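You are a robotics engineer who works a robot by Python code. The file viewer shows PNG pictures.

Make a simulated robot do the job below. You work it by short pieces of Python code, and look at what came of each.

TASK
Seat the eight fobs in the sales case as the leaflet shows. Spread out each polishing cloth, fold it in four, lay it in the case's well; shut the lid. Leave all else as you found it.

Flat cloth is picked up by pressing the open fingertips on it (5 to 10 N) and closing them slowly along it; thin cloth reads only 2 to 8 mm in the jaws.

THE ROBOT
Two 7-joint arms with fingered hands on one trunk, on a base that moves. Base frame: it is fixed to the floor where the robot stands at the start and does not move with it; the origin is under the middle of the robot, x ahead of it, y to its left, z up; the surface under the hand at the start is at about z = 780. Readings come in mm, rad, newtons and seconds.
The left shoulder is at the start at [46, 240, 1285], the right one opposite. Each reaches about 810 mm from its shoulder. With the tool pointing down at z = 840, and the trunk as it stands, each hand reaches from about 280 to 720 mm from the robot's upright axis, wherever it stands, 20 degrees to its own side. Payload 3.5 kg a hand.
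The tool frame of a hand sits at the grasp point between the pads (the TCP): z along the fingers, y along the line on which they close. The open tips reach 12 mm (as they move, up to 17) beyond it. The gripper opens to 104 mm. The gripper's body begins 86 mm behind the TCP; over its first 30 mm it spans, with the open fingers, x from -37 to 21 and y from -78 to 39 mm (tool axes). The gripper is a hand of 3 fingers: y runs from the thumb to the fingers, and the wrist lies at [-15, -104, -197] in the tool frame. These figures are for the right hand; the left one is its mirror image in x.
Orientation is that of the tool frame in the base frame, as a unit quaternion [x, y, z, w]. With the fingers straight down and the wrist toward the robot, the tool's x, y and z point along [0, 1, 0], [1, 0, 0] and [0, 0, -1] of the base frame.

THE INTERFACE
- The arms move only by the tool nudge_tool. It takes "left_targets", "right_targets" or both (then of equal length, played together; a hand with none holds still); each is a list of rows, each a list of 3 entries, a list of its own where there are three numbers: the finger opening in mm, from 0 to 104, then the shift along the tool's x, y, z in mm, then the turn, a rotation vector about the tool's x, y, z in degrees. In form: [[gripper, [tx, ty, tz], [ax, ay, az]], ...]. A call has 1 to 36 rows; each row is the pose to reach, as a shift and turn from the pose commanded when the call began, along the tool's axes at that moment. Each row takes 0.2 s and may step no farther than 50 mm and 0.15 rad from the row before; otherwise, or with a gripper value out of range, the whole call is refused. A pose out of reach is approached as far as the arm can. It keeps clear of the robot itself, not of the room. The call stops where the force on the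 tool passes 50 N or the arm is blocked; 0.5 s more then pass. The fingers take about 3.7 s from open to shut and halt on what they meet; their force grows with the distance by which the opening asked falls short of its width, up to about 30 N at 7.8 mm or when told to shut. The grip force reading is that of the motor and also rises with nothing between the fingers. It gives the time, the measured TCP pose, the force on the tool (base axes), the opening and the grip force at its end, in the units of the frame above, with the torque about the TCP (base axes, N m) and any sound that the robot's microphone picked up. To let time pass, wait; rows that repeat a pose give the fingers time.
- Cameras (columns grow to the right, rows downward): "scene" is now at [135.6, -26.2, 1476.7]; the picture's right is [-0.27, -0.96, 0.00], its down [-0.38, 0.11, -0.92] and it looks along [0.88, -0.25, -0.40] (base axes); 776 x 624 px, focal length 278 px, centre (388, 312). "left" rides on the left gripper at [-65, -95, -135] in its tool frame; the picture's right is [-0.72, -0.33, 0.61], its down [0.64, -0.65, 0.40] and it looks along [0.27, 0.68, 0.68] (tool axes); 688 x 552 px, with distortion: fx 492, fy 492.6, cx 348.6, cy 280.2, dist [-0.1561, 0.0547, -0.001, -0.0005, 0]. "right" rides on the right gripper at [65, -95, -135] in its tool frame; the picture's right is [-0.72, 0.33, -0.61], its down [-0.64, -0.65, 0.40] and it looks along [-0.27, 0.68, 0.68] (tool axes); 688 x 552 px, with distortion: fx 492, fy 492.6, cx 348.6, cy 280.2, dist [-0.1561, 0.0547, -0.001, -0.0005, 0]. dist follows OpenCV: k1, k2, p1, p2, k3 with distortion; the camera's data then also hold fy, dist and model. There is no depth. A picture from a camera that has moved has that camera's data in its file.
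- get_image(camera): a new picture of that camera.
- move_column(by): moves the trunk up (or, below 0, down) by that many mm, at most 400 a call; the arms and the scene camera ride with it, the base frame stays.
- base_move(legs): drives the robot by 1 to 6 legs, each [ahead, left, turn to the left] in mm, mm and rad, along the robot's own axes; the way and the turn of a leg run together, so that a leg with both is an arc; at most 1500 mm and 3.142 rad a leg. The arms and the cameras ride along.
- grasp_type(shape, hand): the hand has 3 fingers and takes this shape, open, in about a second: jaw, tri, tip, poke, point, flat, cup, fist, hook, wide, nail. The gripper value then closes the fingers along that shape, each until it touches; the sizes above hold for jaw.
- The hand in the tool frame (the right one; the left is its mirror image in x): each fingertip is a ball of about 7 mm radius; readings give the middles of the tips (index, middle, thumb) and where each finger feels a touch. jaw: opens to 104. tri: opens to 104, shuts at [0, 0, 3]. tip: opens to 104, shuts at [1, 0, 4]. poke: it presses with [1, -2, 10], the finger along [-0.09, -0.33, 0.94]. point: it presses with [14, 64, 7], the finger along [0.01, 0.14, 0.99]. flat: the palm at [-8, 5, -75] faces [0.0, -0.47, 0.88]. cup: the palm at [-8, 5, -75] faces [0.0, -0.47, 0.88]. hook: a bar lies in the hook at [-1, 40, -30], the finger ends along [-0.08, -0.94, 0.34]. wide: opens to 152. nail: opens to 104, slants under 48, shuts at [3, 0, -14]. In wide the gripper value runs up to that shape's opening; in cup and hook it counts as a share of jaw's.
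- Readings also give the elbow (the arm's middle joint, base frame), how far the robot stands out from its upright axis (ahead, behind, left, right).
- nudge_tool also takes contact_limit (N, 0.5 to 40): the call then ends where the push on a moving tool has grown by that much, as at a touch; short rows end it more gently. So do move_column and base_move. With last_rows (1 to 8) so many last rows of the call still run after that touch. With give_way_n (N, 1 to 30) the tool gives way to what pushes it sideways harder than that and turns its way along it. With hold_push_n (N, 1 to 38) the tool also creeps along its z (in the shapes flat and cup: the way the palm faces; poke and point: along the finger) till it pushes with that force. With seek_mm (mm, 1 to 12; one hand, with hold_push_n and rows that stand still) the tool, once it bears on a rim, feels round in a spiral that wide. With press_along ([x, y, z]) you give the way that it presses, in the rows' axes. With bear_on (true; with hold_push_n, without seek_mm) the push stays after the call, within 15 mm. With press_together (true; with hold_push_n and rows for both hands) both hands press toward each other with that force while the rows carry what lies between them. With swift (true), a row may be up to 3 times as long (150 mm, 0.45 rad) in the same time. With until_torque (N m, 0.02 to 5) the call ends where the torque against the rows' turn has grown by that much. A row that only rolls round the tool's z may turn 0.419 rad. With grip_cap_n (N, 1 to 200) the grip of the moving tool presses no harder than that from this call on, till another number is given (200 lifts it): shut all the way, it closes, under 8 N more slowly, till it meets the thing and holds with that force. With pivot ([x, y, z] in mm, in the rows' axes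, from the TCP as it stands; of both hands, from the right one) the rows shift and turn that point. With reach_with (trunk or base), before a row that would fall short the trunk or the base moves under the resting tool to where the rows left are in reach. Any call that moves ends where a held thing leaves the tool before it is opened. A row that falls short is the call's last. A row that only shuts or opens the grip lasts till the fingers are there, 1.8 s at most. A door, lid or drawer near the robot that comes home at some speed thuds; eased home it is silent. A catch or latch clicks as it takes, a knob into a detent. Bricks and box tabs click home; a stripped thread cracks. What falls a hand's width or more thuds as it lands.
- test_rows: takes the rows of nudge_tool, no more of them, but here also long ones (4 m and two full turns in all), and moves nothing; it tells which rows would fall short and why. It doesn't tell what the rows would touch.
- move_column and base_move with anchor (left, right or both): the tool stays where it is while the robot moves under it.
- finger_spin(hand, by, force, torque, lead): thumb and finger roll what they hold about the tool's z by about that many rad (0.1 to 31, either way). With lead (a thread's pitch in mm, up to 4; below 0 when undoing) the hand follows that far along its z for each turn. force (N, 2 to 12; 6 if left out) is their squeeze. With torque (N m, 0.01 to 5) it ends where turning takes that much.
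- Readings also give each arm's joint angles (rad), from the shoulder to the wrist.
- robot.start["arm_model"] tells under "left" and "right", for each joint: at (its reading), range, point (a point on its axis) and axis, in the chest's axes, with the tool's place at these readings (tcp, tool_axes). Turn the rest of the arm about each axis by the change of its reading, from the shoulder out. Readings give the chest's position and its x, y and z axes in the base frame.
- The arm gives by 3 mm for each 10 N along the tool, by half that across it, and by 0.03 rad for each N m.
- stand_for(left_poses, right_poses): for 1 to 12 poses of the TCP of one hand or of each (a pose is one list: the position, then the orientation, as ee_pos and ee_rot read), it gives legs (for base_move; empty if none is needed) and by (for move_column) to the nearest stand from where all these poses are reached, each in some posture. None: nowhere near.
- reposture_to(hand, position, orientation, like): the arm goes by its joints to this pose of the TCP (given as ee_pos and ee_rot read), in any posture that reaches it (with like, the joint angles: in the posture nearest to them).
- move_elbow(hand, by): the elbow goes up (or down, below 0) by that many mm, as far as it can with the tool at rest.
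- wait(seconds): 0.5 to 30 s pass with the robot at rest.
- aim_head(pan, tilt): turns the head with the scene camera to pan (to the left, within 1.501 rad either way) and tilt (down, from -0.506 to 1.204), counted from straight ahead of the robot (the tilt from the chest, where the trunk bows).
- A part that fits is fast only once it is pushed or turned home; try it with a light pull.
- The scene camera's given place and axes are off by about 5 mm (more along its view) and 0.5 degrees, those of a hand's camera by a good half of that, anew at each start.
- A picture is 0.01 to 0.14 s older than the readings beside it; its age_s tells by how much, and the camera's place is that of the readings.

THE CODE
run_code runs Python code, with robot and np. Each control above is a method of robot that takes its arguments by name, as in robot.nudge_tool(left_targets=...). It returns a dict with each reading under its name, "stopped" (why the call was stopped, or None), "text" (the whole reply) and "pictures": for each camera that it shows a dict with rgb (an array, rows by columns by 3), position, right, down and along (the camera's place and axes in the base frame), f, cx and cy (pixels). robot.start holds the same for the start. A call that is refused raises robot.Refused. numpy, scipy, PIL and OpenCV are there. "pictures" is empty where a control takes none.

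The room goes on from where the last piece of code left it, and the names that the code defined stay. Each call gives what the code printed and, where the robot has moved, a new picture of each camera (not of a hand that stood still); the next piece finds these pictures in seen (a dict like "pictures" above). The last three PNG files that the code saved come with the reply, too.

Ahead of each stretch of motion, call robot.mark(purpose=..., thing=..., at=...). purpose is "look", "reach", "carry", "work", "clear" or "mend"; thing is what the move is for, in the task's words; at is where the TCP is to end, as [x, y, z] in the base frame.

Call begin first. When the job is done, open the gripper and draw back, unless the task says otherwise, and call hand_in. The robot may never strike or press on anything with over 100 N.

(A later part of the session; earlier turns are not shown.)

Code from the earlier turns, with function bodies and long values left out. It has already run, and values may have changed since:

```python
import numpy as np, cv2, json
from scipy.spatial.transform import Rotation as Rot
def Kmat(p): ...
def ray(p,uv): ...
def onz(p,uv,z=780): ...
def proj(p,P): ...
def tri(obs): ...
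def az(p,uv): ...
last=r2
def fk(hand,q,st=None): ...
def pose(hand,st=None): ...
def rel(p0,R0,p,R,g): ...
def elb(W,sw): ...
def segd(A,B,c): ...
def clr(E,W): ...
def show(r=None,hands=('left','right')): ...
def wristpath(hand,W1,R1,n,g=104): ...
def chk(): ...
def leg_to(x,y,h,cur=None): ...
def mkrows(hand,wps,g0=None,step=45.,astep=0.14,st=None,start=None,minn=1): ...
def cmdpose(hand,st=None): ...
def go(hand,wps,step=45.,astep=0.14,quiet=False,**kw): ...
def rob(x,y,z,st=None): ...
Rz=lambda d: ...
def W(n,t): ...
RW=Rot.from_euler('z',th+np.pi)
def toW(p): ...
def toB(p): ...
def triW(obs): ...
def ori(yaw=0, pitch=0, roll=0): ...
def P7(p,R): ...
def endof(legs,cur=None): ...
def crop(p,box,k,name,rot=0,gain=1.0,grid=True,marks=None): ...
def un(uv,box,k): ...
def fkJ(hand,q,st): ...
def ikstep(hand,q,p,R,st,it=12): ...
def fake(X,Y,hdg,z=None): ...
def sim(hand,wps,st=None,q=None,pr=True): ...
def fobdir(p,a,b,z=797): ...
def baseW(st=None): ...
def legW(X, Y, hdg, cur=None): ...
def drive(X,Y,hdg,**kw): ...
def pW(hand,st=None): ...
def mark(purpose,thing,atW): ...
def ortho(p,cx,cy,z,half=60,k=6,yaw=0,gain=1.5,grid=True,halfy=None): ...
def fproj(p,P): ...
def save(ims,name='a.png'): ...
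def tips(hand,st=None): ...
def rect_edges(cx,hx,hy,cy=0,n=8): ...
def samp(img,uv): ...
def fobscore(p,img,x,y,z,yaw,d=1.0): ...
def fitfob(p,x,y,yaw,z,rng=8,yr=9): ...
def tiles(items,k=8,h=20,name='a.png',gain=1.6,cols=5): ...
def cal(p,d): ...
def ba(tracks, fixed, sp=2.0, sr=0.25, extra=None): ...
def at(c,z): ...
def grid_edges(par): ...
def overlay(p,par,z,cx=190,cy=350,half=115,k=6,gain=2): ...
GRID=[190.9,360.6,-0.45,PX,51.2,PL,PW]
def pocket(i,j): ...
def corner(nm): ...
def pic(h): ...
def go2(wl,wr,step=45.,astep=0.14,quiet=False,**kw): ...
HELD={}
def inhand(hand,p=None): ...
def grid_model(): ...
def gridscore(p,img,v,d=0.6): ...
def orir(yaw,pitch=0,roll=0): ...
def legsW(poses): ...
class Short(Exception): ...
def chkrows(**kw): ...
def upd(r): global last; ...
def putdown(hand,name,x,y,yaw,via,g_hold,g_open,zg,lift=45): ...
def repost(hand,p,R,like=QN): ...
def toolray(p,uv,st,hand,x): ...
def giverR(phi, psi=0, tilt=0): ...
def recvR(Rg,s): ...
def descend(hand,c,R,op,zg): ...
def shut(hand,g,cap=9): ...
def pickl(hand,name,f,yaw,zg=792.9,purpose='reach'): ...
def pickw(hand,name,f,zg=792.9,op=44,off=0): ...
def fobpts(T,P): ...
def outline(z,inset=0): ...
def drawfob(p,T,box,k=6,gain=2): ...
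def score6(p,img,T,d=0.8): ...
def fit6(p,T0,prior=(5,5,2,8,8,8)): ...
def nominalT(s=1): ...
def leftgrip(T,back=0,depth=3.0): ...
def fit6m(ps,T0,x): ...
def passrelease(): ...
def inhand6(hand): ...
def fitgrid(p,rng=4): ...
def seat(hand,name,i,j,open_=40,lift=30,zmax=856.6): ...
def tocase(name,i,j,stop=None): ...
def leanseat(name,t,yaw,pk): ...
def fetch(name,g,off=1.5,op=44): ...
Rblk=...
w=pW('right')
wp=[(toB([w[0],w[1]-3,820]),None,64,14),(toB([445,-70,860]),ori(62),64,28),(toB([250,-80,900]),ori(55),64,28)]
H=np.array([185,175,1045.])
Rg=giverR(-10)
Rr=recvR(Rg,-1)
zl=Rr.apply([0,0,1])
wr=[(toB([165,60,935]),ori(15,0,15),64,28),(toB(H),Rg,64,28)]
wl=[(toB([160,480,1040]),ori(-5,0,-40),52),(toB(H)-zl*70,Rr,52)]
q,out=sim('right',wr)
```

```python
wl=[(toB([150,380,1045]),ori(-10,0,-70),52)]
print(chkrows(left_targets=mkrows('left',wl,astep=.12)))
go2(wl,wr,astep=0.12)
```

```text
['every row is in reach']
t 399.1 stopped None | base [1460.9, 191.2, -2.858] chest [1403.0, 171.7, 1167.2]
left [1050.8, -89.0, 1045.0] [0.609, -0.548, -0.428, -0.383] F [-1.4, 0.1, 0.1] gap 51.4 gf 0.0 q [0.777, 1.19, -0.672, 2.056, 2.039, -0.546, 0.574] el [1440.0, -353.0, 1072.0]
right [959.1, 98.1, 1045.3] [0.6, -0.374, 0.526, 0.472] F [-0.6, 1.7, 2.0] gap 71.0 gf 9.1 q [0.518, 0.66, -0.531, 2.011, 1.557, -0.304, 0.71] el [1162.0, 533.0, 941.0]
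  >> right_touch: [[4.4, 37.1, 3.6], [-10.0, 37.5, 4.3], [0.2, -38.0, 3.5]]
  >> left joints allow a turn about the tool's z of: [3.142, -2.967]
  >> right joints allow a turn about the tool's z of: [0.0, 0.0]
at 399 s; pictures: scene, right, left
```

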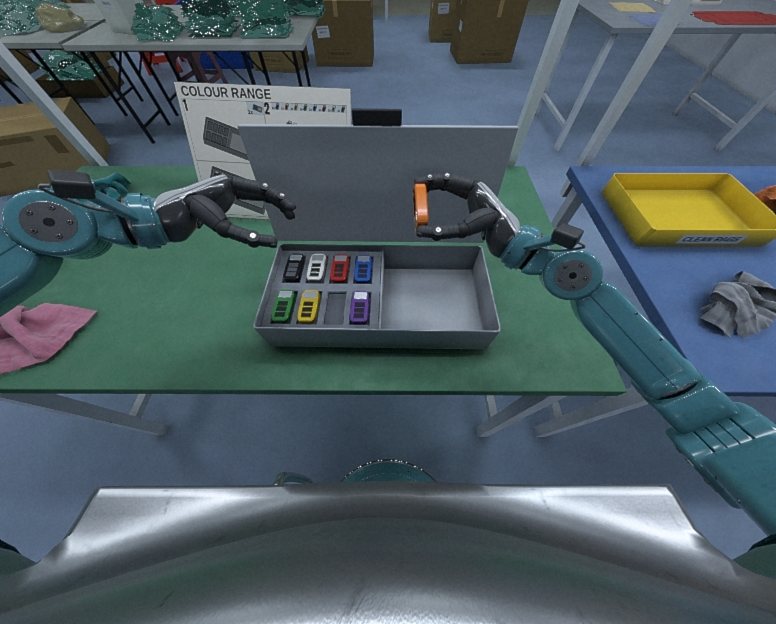

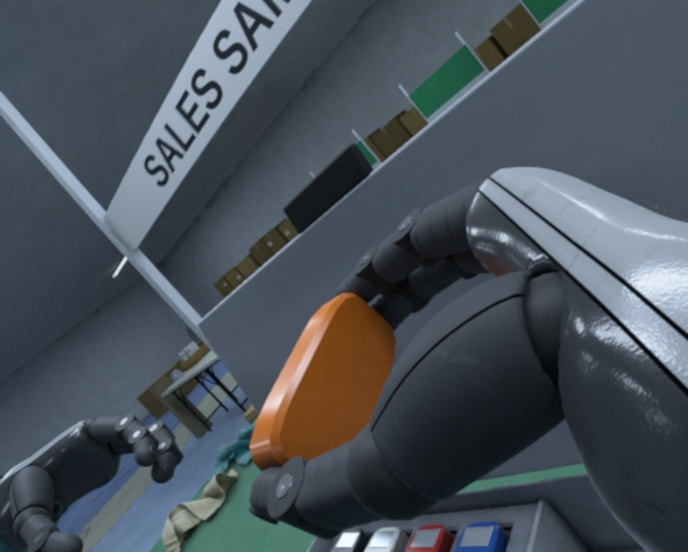

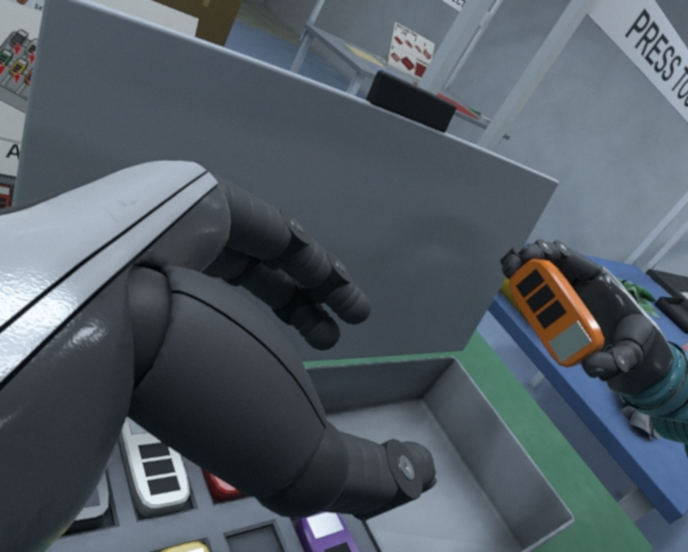

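```python
LH=pic('left');T0=nominalT(-1);T,v,sc=fit6(LH,T0);print(v,sc)
p,R=leftgrip(T0,back=30);p2,_=leftgrip(T0,back=70)
wl=[(p2,R,52),(p,R,52,16)];q,out=sim('left',wl);print(chkrows(left_targets=mkrows('left',wl)))
go('left',wl)
LH2=pic('left');T2,v2,sc=fit6(LH2,T0);print(v2,sc)
T3,v3,sc=fit6m([LH,LH2],T0,v2);print(v3,sc)
save([drawfob(LH2,T3,(330,280,530,480),4),drawfob(pic('right'),T3,(220,270,420,470),4)])
```

```text
[ 1.  -1.  -0.2  0.6  1.5  0.4] 3.4994097540413285
  tcp [ 188.  255. 1043.] q [1.31, 0.76, -1.08, 1.83, 1.78, -1.0, 2.37] E [ -21.  659. 1079.] W [ 156.  452. 1143.] err 0 0.00
  tcp [ 188.  215. 1043.] q [1.34, 0.66, -1.12, 1.82, 1.69, -0.97, 2.46] E [  -2.  634. 1078.] W [ 156.  412. 1143.] err 0 0.00
['every row is in reach']
t 402.4 stopped None | base [1460.9, 191.2, -2.858] chest [1403.2, 171.8, 1167.6]
left [967.7, 59.4, 1042.4] [0.707, 0.04, -0.158, -0.688] F [-1.6, -0.3, 0.4] gap 51.4 gf 0.0 q [1.342, 0.658, -1.126, 1.815, 1.693, -0.969, 2.468] el [1268.0, -289.0, 1079.0]
  >> right_touch: [[5.2, 37.4, 4.5], [-10.3, 37.9, 4.2], [0.7, -37.5, 2.6]]
  >> left joints allow a turn about the tool's z of: [6.283, -1.571]
[ 0.6 -1.   1.   1.3 -1.3  1.1] 4.943962400117417
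[ 0.9 -1.3  0.3  0.5 -1.   0.9] 8.148703759054037
at 402 s; pictures: scene, left, a.png
```

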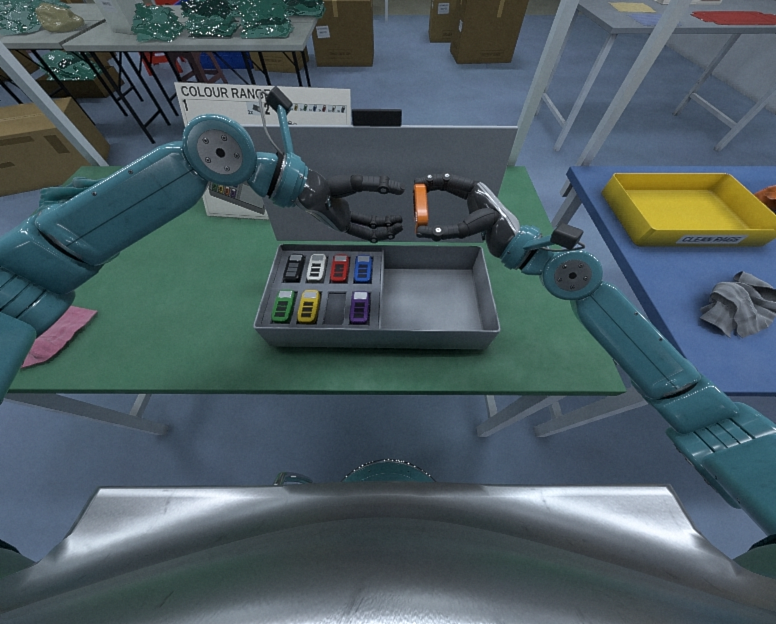

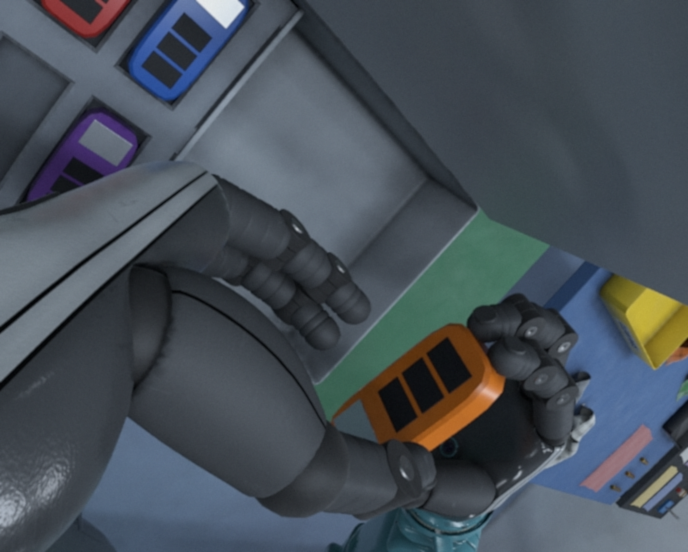

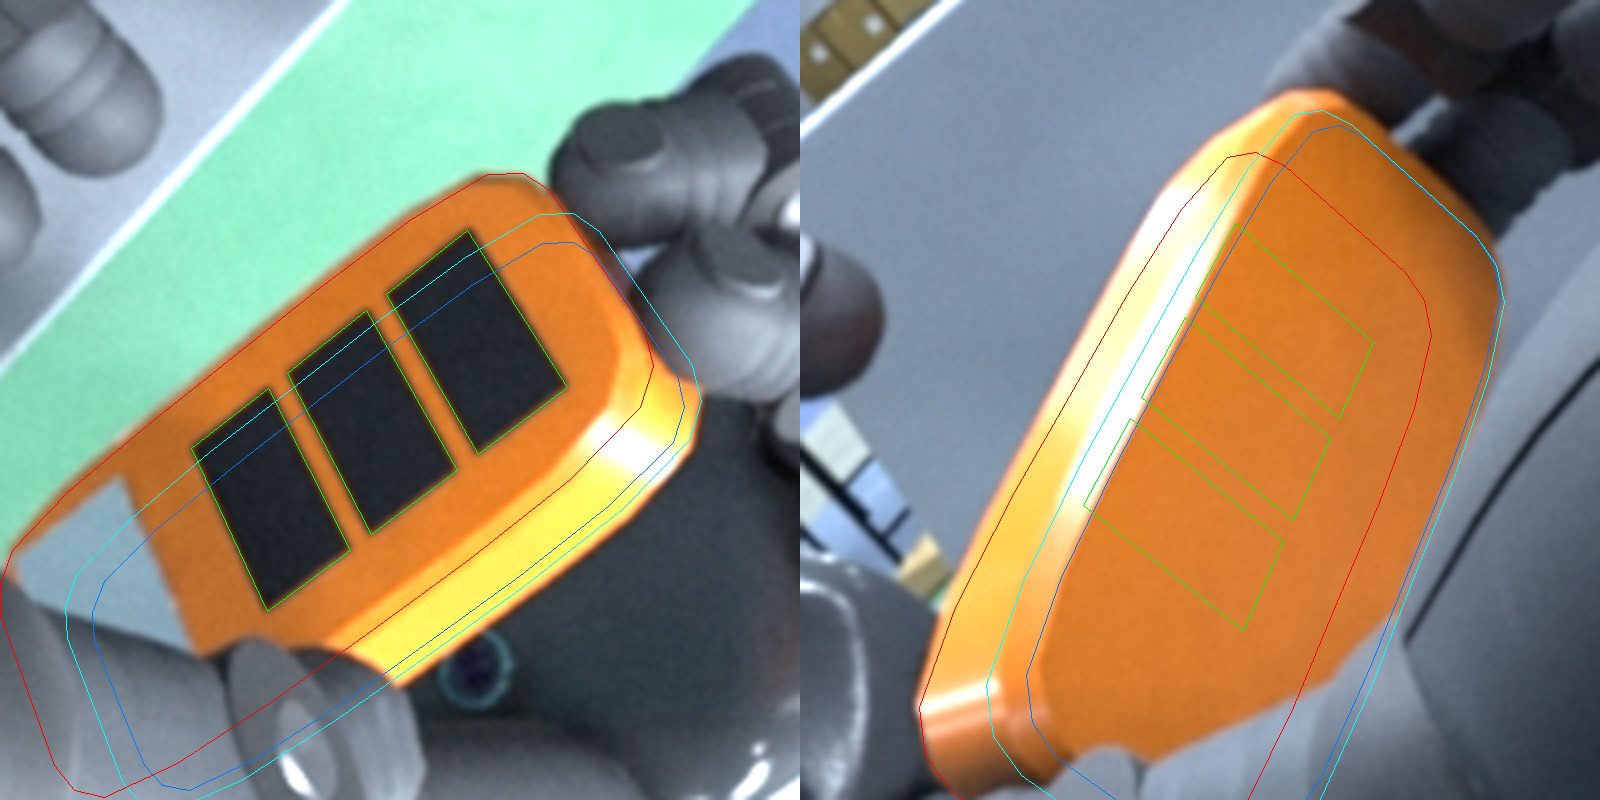

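```python
vv=np.array([0.9,-1.3,0.0,0.5,-0.5,0.9])
Tm=(T0[0]+T0[1].apply(vv[:3]),T0[1]*Rot.from_rotvec(np.radians(vv[3:])))
p,R=leftgrip(Tm,depth=3.5)
go('left',[(p,R,52,10),(p,R,52),(p,R,24),(p,R,24)],grip_cap_n=9)
v=inhand6('left');t=last['left_touch'];assert all(x is not None for x in t) and 28<last['left_finger_gap']<36
mark('clear','orange fob (right hand)',[185,140,1045])
passrelease();v=inhand6('left');HELD['left']=2.4
pk=pocket(0,2);mark('carry','orange fob',[pk[0],pk[1],856])
wl=[(toB([170,270,1000]),ori(-90,-35),24,25),(toB([pk[0]-1.5,pk[1],910]),ori(-90.5),24,25),(toB([pk[0]-1.5,pk[1],869]),None,24,15)]
wr=[(toB([170,-20,1000]),ori(10,0,40),80),(toB([130,-80,950]),ori(15),80)]
q,out=sim('left',wl);print('wrist X max',max(o[0][5][0] for o in out),'cam X',max((o[1]+o[2].apply([-65,-95,-135]))[0] for o in out));sim('right',wr)
print(chkrows(left_targets=mkrows('left',wl,astep=.12)),chkrows(right_targets=mkrows('right',wr,astep=.12)))
```

```text
t 404.8 stopped None | base [1460.9, 191.2, -2.858] chest [1403.1, 171.9, 1167.6]
left [959.5, 89.4, 1041.8] [0.703, 0.04, -0.153, -0.693] F [-1.5, -0.6, 0.3] gap 34.3 gf 8.9 q [1.353, 0.572, -1.147, 1.78, 1.651, -0.955, 2.513] el [1249.0, -271.0, 1076.0]
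  >> left_mean force: [-1.5, -0.52, 0.57]
  >> left_touch: [[-6.2, 16.7, 2.8], [11.4, 16.9, 3.8], [-0.6, -18.8, 2.1]]
  >> right_mean force: [-0.68, 1.47, 2.27]
  >> right_touch: [[4.3, 37.4, 4.0], [-9.5, 37.0, 3.9], [0.8, -37.5, 2.4]]
  >> left joints allow a turn about the tool's z of: [6.283, -1.571]
in hand [-0.2 -0.1  2.2  0.6 -0.5  0.5] 4.7
33.9 [[-6.0, 16.7, 2.8], [12.1, 17.6, 3.7], [0.5, -18.7, 0.9]]
in hand [ 0.5 -0.2  2.2  0.8 -0.1 -1.5] 4.7
  tcp [ 170.  270. 1000.] q [1.71, 0.15, -1.35, 1.36, 1.52, -1.75, -0.37] E [  60.  486. 1165.] W [ 185.  242. 1221.] err 0 0.00
  tcp [140. 332. 910.] q [1.25, 0.72, -1.12, 1.81, 1.62, -1.23, -0.63] E [ -20.  649. 1063.] W [ 156.  436. 1107.] err 0 0.00
  tcp [140. 332. 869.] q [1.18, 0.71, -1.15, 1.77, 1.57, -1.17, -0.69] E [ -27.  647. 1046.] W [ 156.  436. 1066.] err 0 0.00
wrist X max 295.28410081434697 cam X 266.0016503007362
  tcp [ 170.  -20. 1000.] q [0.72, 1.21, -0.44, 1.96, 1.67, -0.97, 0.54] E [-156. -289. 1078.] W [  91. -174. 1141.] err 0 0.00
  tcp [130. -80. 950.] q [0.74, 1.36, -0.56, 2.28, 1.1, -1.16, 0.6] E [-177. -303. 1112.] W [  33. -122. 1147.] err 0 0.00
['every row is in reach'] ['every row is in reach']
at 407 s; pictures: scene, right, left
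```

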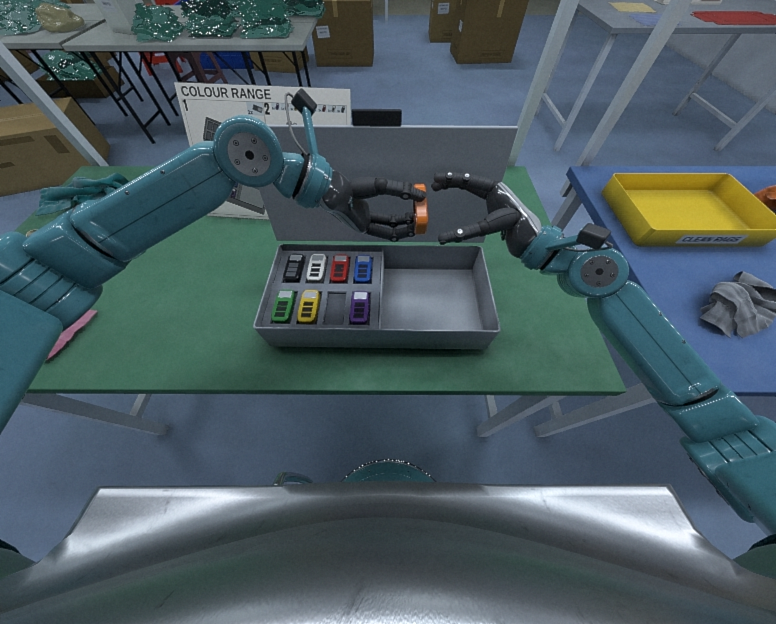

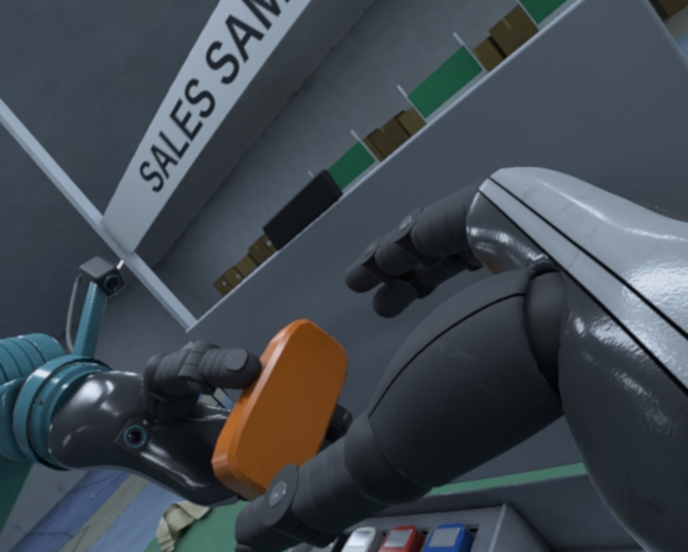

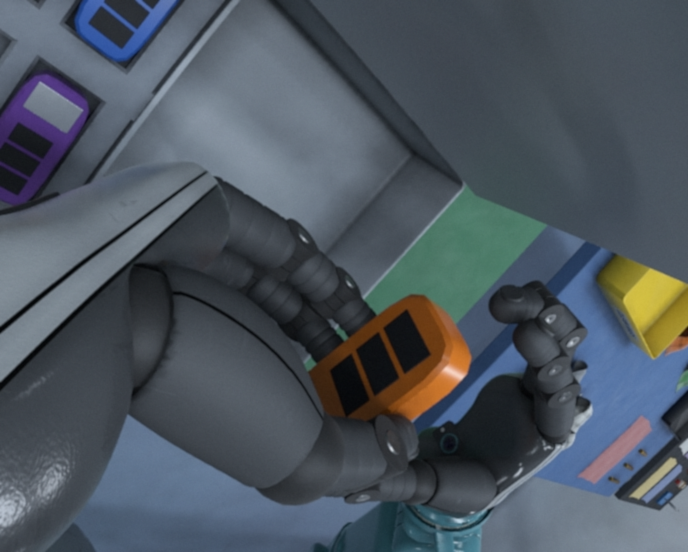

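```python
HELD['left']=3.8
wl=[(toB([175,265,1005]),ori(0,0,-45),24,25),(toB([pk[0]-1.5,pk[1],910]),ori(-90.5),24,25),(toB([pk[0]-1.5,pk[1],869]),None,24,15)]
q,out=sim('left',wl);print('wrist X max',max(o[0][5][0] for o in out),'cam X',max((o[1]+o[2].apply([-65,-95,-135]))[0] for o in out))
assert chkrows(left_targets=mkrows('left',wl,astep=.13))==['every row is in reach']
go2(wl,wr,astep=0.13)
v=inhand6('left');p=pic('left');g,sc=fitgrid(p);print(g,sc);inhand('left',p)
save(overlay(p,[g[0],g[1],g[2]]+GRID[3:],g[3],cx=150,cy=330,half=85,k=8))
```

```text
tcp [ 175.  265. 1005.] q [1.44, 0.84, -1.35, 2.18, 0.82, -0.89, 1.77] E [ -28.  676. 1107.] W [  71.  415. 1134.] err 0 0.00
  tcp [140. 332. 910.] q [1.57, 0.78, -1.55, 1.81, 1.82, -0.97, -0.67] E [ -10.  661. 1128.] W [ 156.  436. 1107.] err 0 0.00
  tcp [140. 332. 869.] q [1.5, 0.76, -1.58, 1.77, 1.78, -0.91, -0.72] E [ -11.  657. 1109.] W [ 156.  436. 1066.] err 0 0.00
wrist X max 155.80137676300015 cam X 231.9685970782856
t 413.4 stopped None | base [1460.9, 191.2, -2.858] chest [1403.1, 171.9, 1167.4]
left [1046.9, -39.3, 868.4] [-0.139, 0.99, 0.0, -0.002] F [-0.8, 0.9, -0.6] gap 32.2 gf 8.9 q [1.478, 0.763, -1.557, 1.778, 1.761, -0.92, -0.709] el [1284.0, -309.0, 1105.0]
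right [940.9, 358.1, 949.6] [0.872, -0.489, 0.002, 0.0] F [0.1, 0.3, 0.7] gap 81.2 gf 0.0 q [0.724, 1.349, -0.538, 2.272, 1.11, -1.169, 0.592] el [1173.0, 658.0, 1109.0]
  >> left_touch: [[-6.0, 17.3, 4.3], [10.7, 17.0, 4.1], [-0.8, -17.9, 3.1]]
  >> left joints allow a turn about the tool's z of: [2.618, -3.142]
  >> right joints allow a turn about the tool's z of: [2.269, -3.491]
in hand [-0.3  1.1  0.6 -1.3 -0.1  0.8] 5.3
[190.8 359.2  -0.5 842.9] 30.255304817298622
fob in hand [140.6 333.4   0.7] 4.6 tcp [139.7 331.6 868.4 -90.3   0.    0.2]
at 413 s; pictures: scene, right, left, a.png
```

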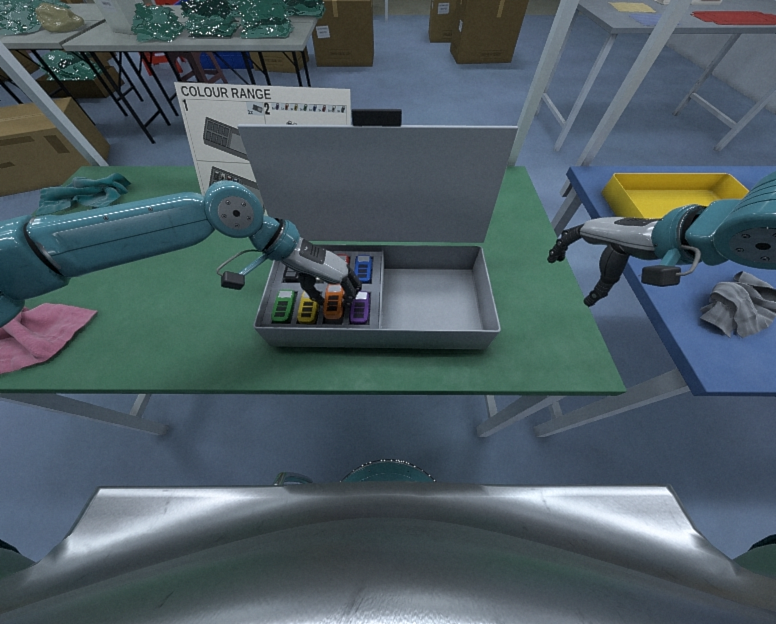

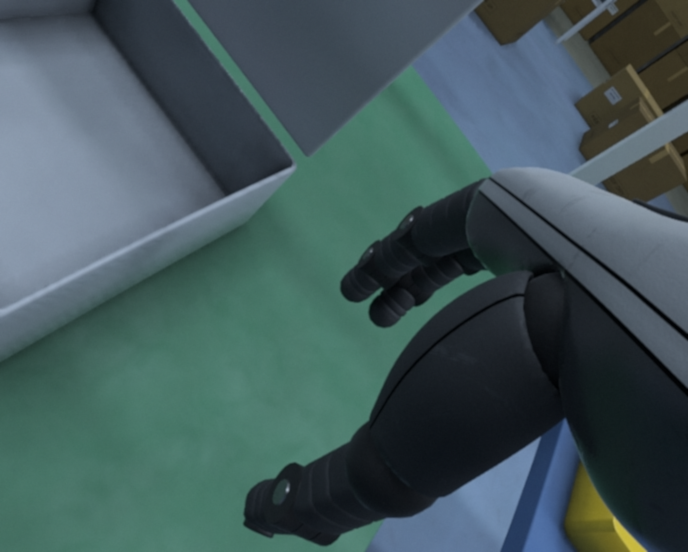

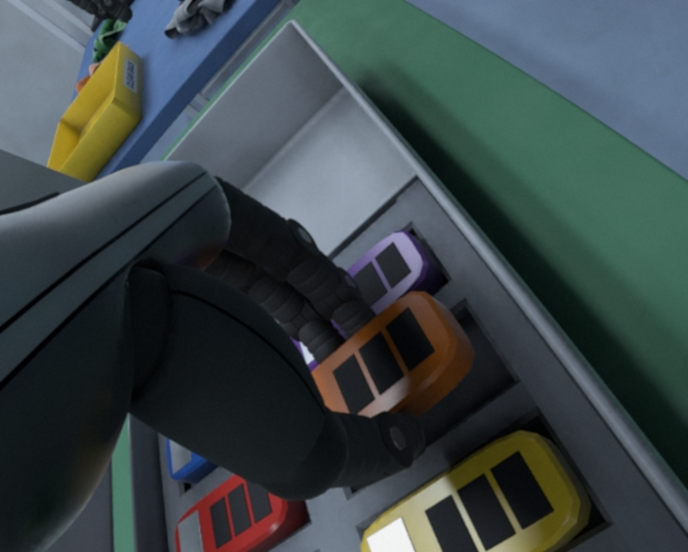

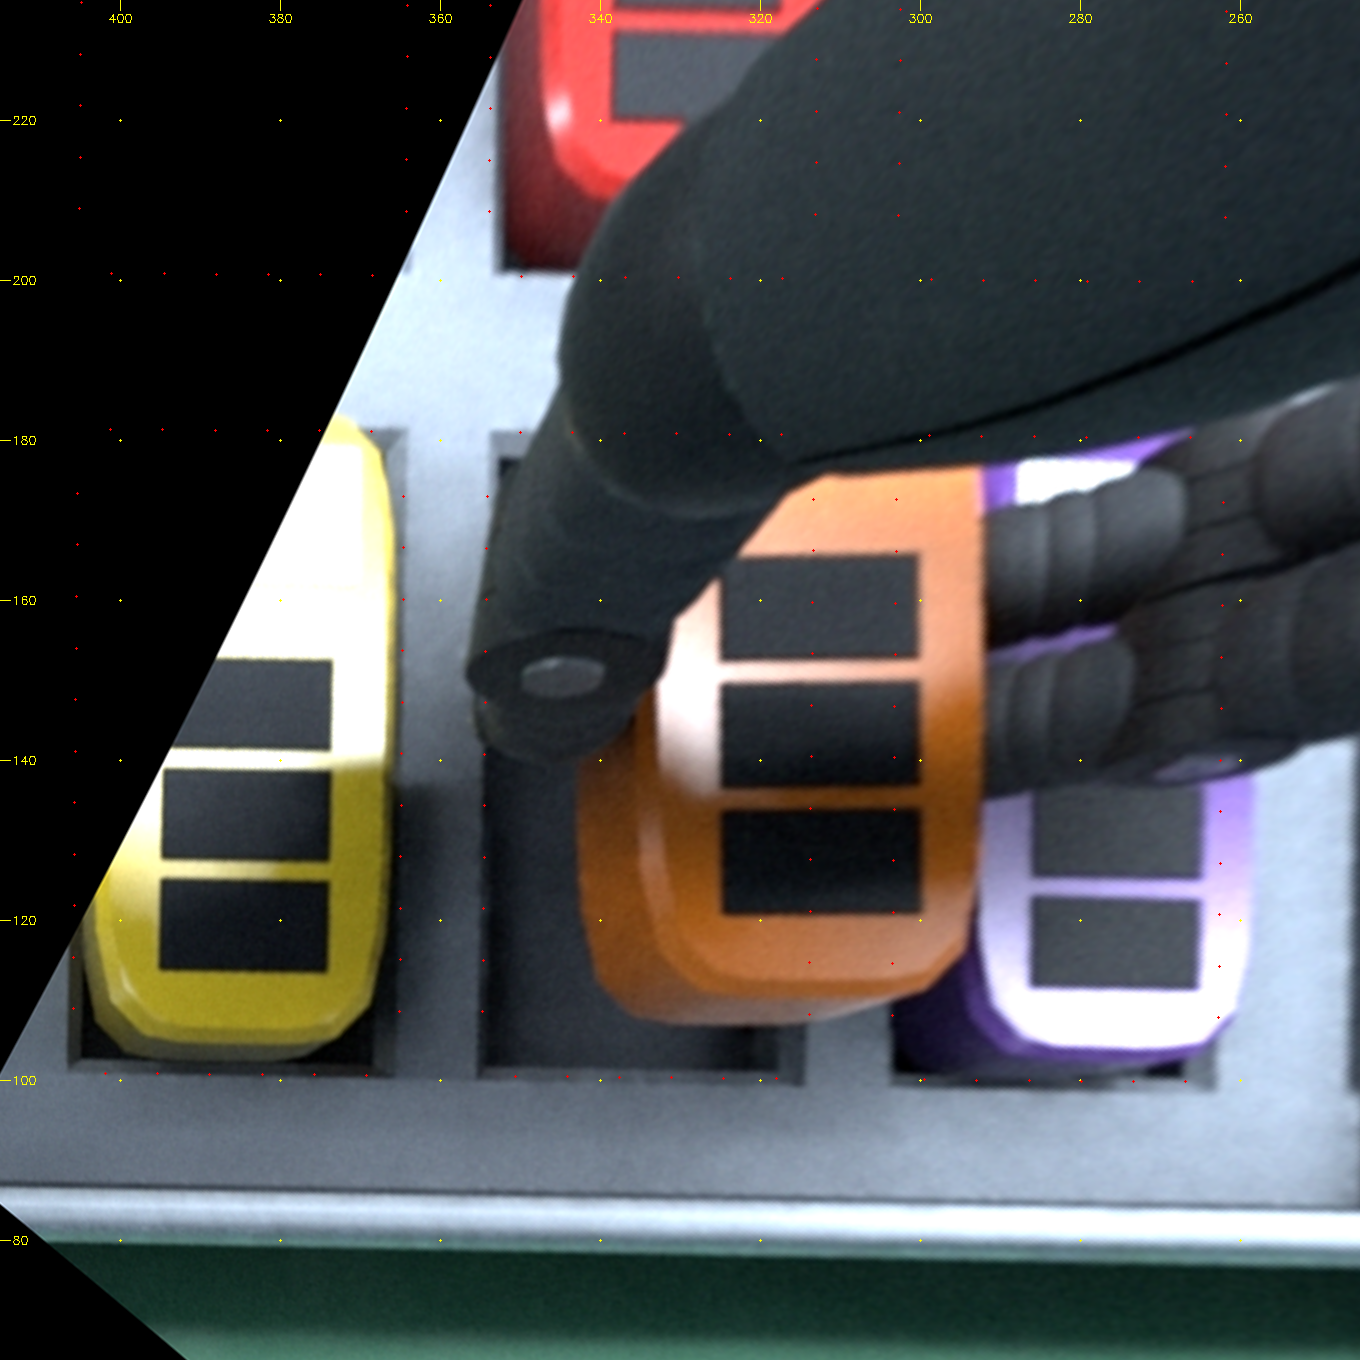

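```python
HELD['left']=2.1;GRID[2]=-0.8
if seat('left','orange',0,2,open_=39,zmax=858):
    La=pic('left')
    mark('clear','orange fob',[150,480,1000])
    go('left',[(toB([140,400,940]),ori(-85),60),(toB([150,500,1000]),ori(-60),60)],quiet=True)
    Lb=pic('left');Sb=pic('scene')
    save(ortho(Lb,190,358,853,115,6,gain=1.6))
    names={(1,0):'black',(1,1):'white',(1,2):'red',(1,3):'blue',(0,0):'green',(0,1):'yellow',(0,2):'orange',(0,3):'purple'}
    for (i,j),n in names.items():
        pk=pocket(i,j);print(n,[(fitfob(p,pk[0],pk[1],0,853,rng=2,yr=0)[0]-[pk[0],pk[1],0]).round(1).tolist() for p in (Lb,Sb)])
```

```text
grid [190.68, 359.33, -0.43, 843.34] 30.1
fob in hand [141.5 332.3   0.9] 4.5 tcp [139.7 331.6 868.4 -90.3   0.    0.2]
correction [-1.56, 2.22] -1.72
touch at [138.7 334.  854.9 -92.1  -0.   -0.3] True [[-4.4, 16.7, 4.5], [11.2, 17.8, 3.0], [-1.3, -19.5, 4.2]]
seated (array([138.9, 334.7,  -3. ]), np.float64(4.465285778045654)) [140.3 334.4]
black [[0.8, -2.2, -2.4], [3.7, -0.3, -2.3]]
white [[-0.1, -0.5, -0.5], [3.2, 1.7, -1.3]]
red [[-1.0, -0.2, -1.3], [2.7, 2.0, -1.0]]
blue [[-2.0, -0.1, -1.0], [1.9, 2.4, -0.8]]
green [[-0.3, -0.1, -1.5], [2.7, 0.7, -1.1]]
yellow [[-1.0, 0.1, -1.2], [2.2, 1.1, -2.5]]
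orange [[-1.2, -0.1, -2.8], [2.4, 1.3, -2.5]]
purple [[-1.8, -0.0, -1.6], [2.1, 2.1, -1.3]]
at 418 s; pictures: scene, left, a.png
```

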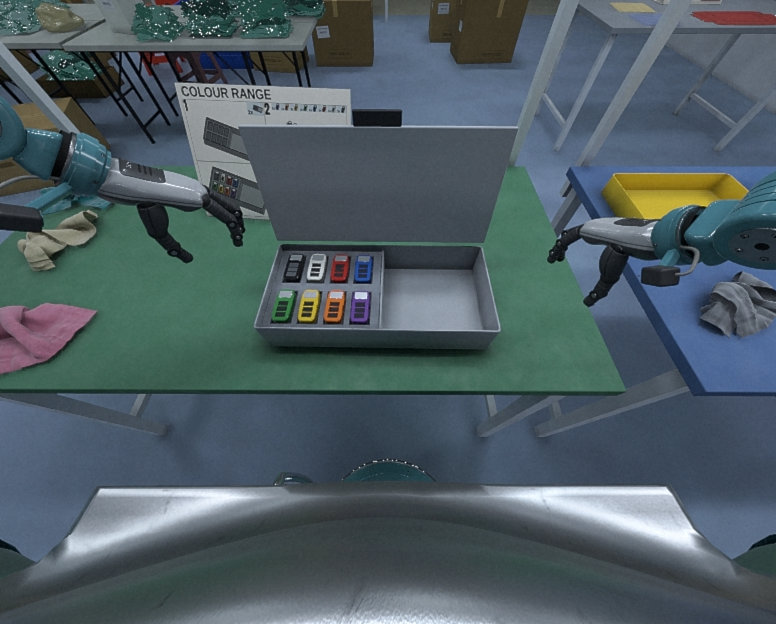

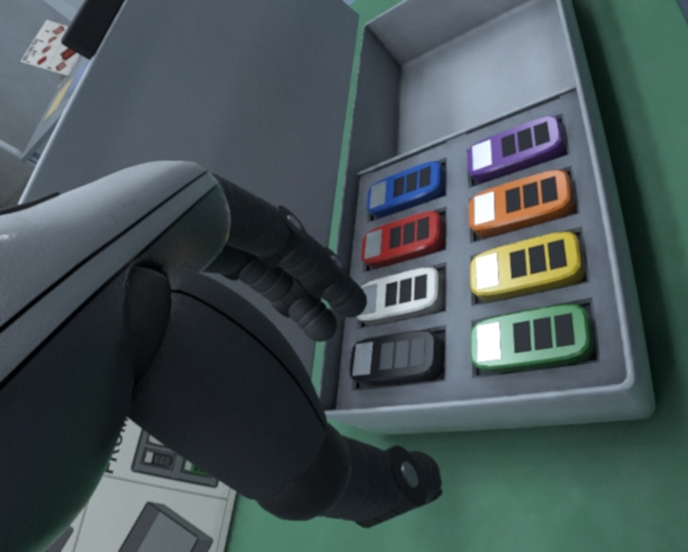

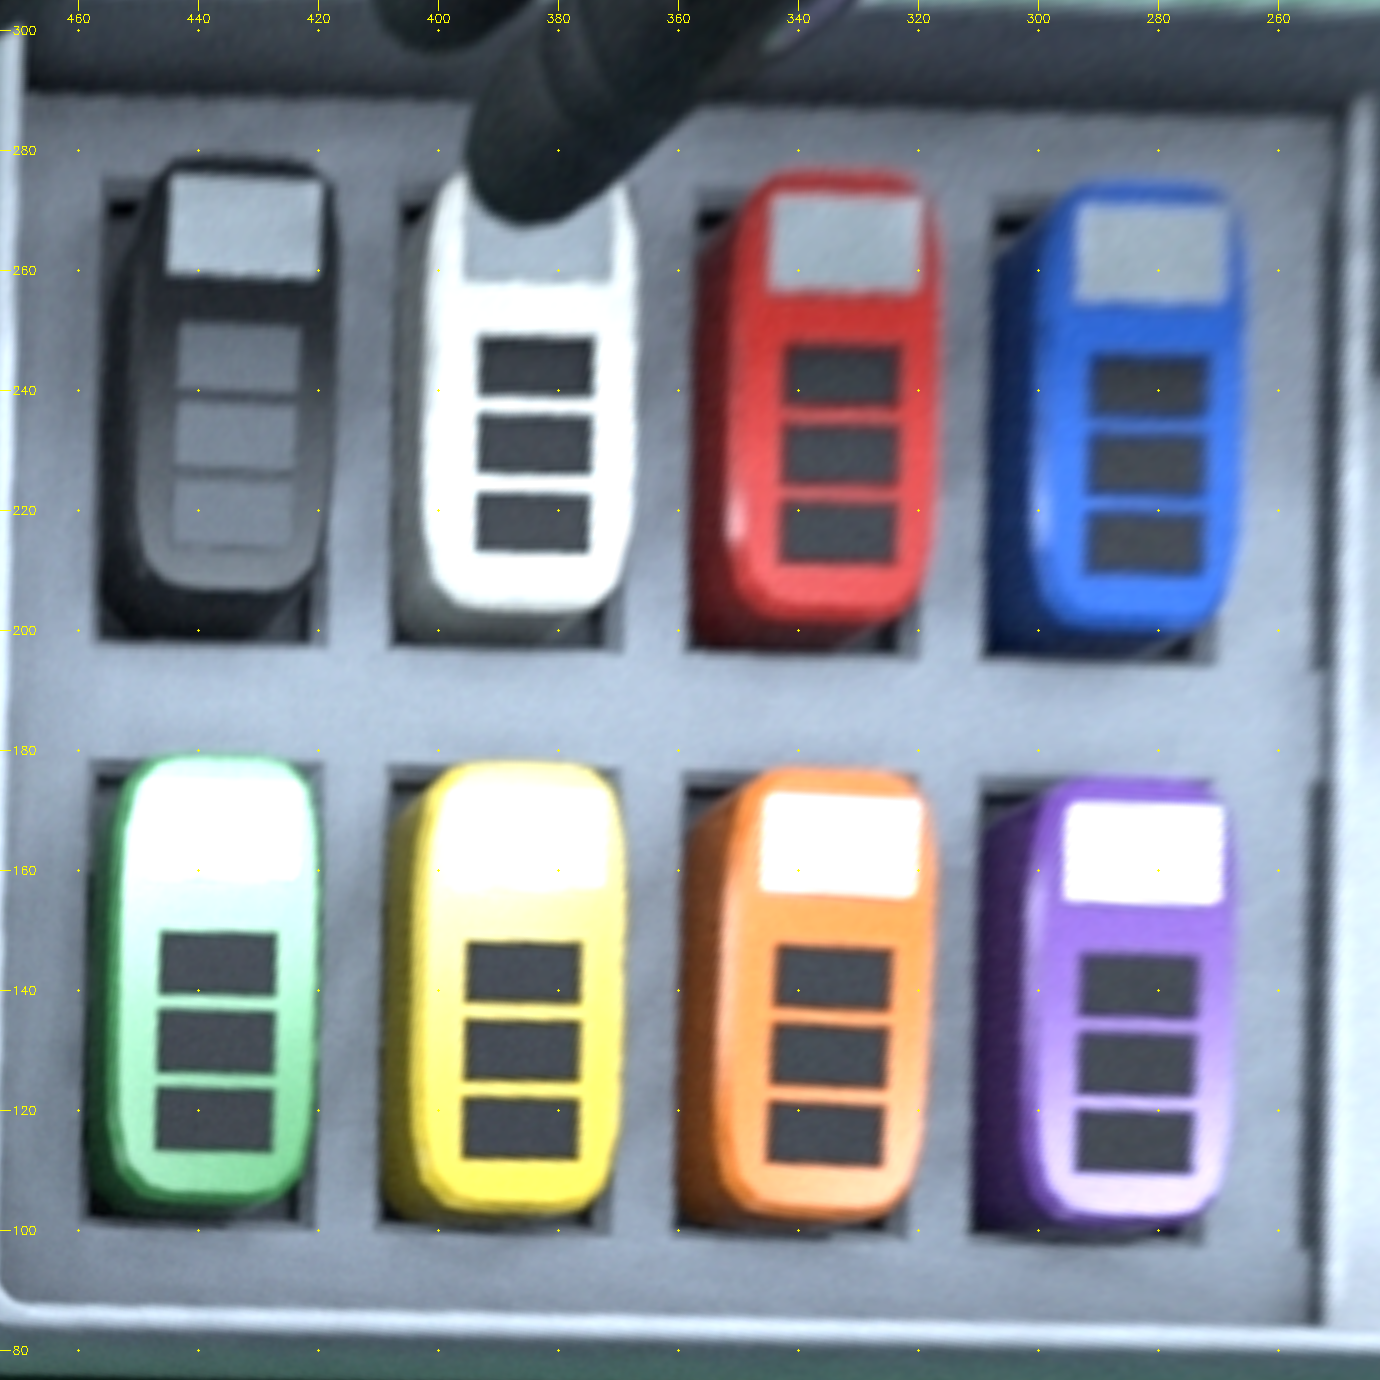

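```python
res={}
for (i,j),n in names.items():
    pk=pocket(i,j);T0=(toB([pk[0],pk[1],853]),RW*Rz(-1.2))
    if n in('black','white','green'):
        a=fitfob(Rblk,pk[0],pk[1],0,853,rng=2,yr=0)[0];b=fitfob(Lb,pk[0],pk[1],0,853,rng=2,yr=0)[0]
        X,e=triW([(Rblk,fproj(Rblk,toB([a[0]-10,a[1],853]))[0]),(Lb,fproj(Lb,toB([b[0]-10,b[1],853]))[0])]);print(n,'stereo',X-[pk[0]-10,pk[1],0],e)
    T,v,sc=fit6m([Lb,Sb] if n not in('black','white','green') else [Lb,Rblk],T0,np.zeros(6));print(n,v)
save([ortho(Rblk,240,410,843,55,6,gain=3),ortho(Lb,240,410,843,55,6,gain=2.2)])
```

```text
black stereo [  0.6  -2.3 852.7] [0.3, 0.3]
black [ 1.  -2.9 -1.   0.7 -1.  -1. ]
white stereo [  0.6  -1.5 851.3] [0.4, 0.4]
white [ 0.4 -2.2 -1.3  1.3 -2.2  0.1]
red [-2.5  1.5  2.4  1.1 -0.6  0.4]
blue [-3.6  2.1  2.4  0.4 -0.4  0.4]
green stereo [ -0.9  -0.9 852.2] [0.9, 0.9]
green [-1.  -0.1  0.8  1.8  3.9 -1.9]
yellow [-1.7  1.3  2.2  2.1 -0.2  0.5]
orange [-1.9  1.3  2.1  1.6 -0.5 -1.3]
purple [-2.6  2.1  2.4  0.9 -0.5 -0.1]
at 418 s; pictures: a.png
```

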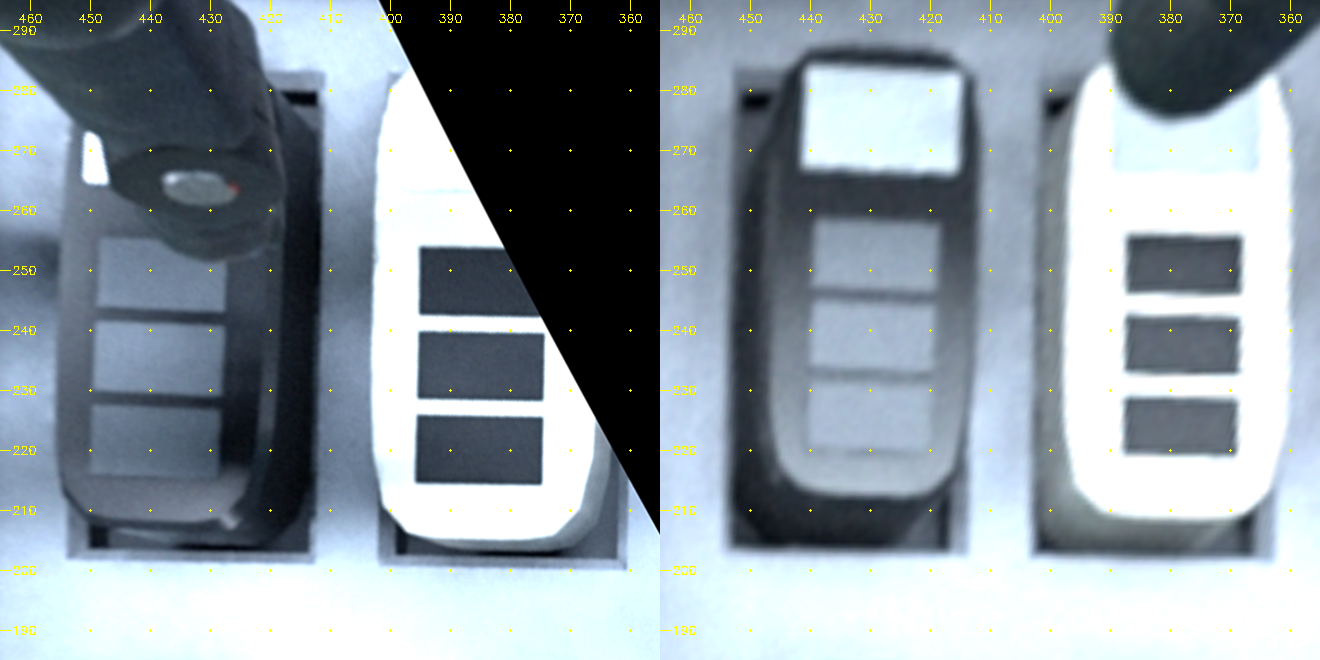

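```python
mark('reach','pink polishing cloth',[130,980,900])
drive(-340,880,0)
S=pic('scene');save(ortho(S,370,900,783,420,1.6,halfy=420,gain=1.3))
```

```text
t 422.3 stopped None | base [1670.6, -451.4, -2.851] chest [1609.7, -463.3, 1168.0]
base W [-343.3  902.1    0.3]
at 422 s; pictures: scene, right, left, a.png
```

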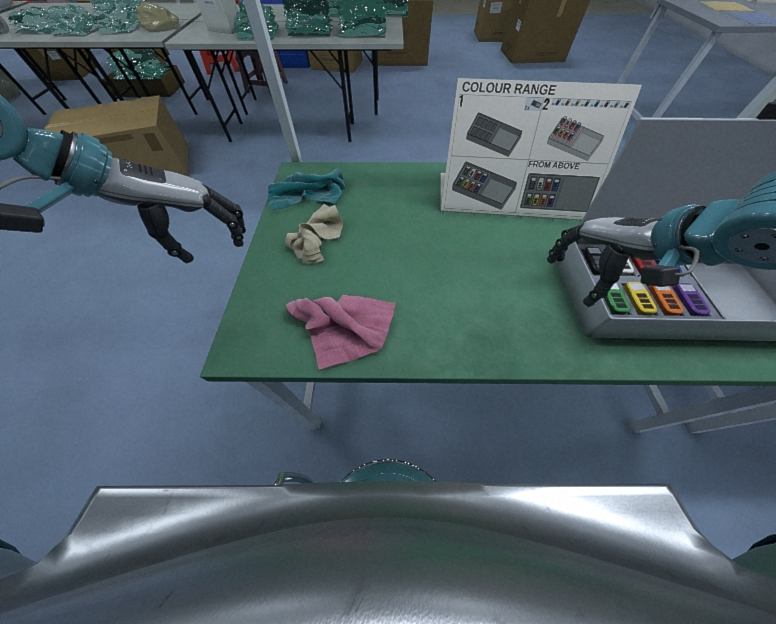

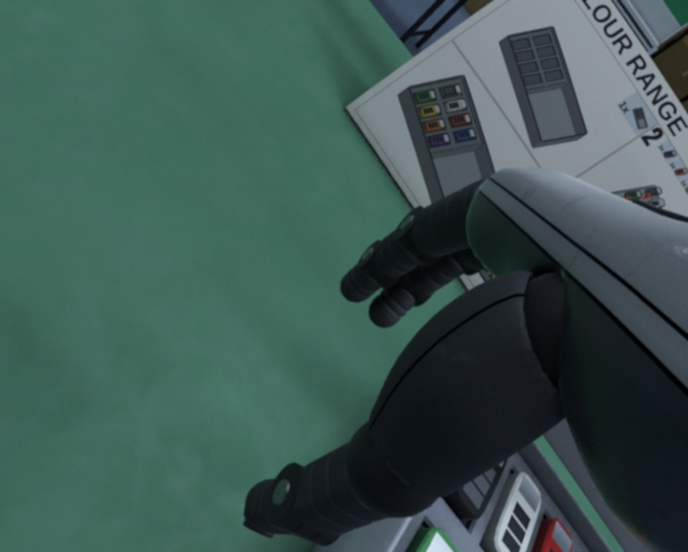

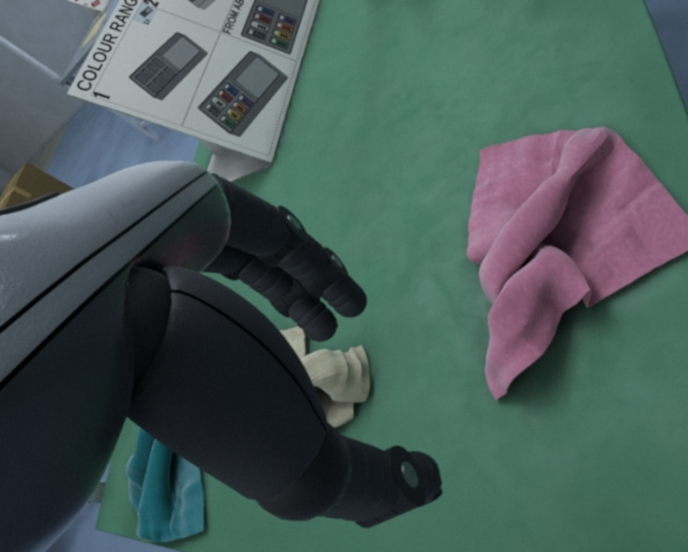

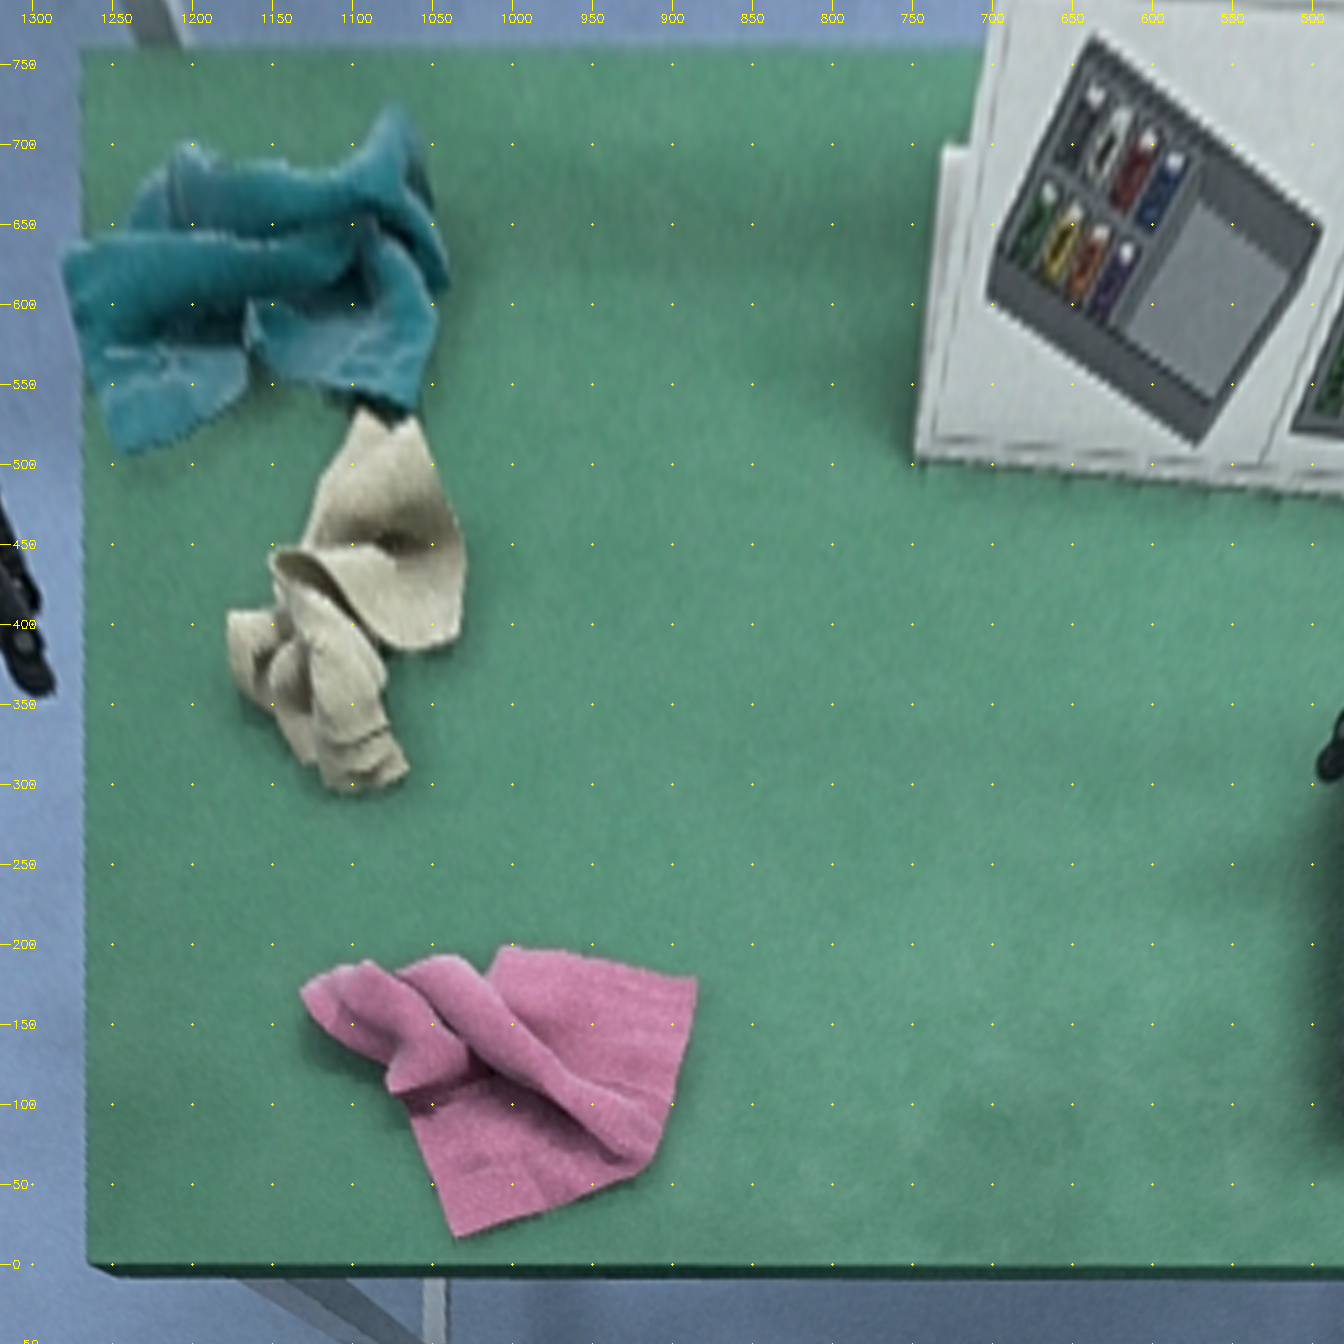

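```python
S20=robot.get_image(camera='scene')['pictures']['scene'];L20=pic('left');R20=pic('right')
crop(L20,(450,110,688,420),4,'a.png',gain=1.5)
crop(S20,(250,155,420,380),6,'b.png',gain=1.4)
print('A',toW(onz(L20,(481,150),782)),toW(onz(S20,(395.5,303),782)),'tip',triW([(L20,(498,400)),(S20,(287,307))]))
print('leaflet',triW([(L20,(272,164)),(R20,(345,107))]),toW(onz(S20,(441,211),783)))
```

```text
A [171.2 878.2 782. ] [176.2 882.5 782. ] tip (array([ 165.2, 1126.6,  784.9]), [2.9, 2.9])
leaflet (array([495.7, 746.3, 784.1]), [0.8, 0.8]) [501.3 747.4 783. ]
at 422 s; pictures: a.png, b.png
```

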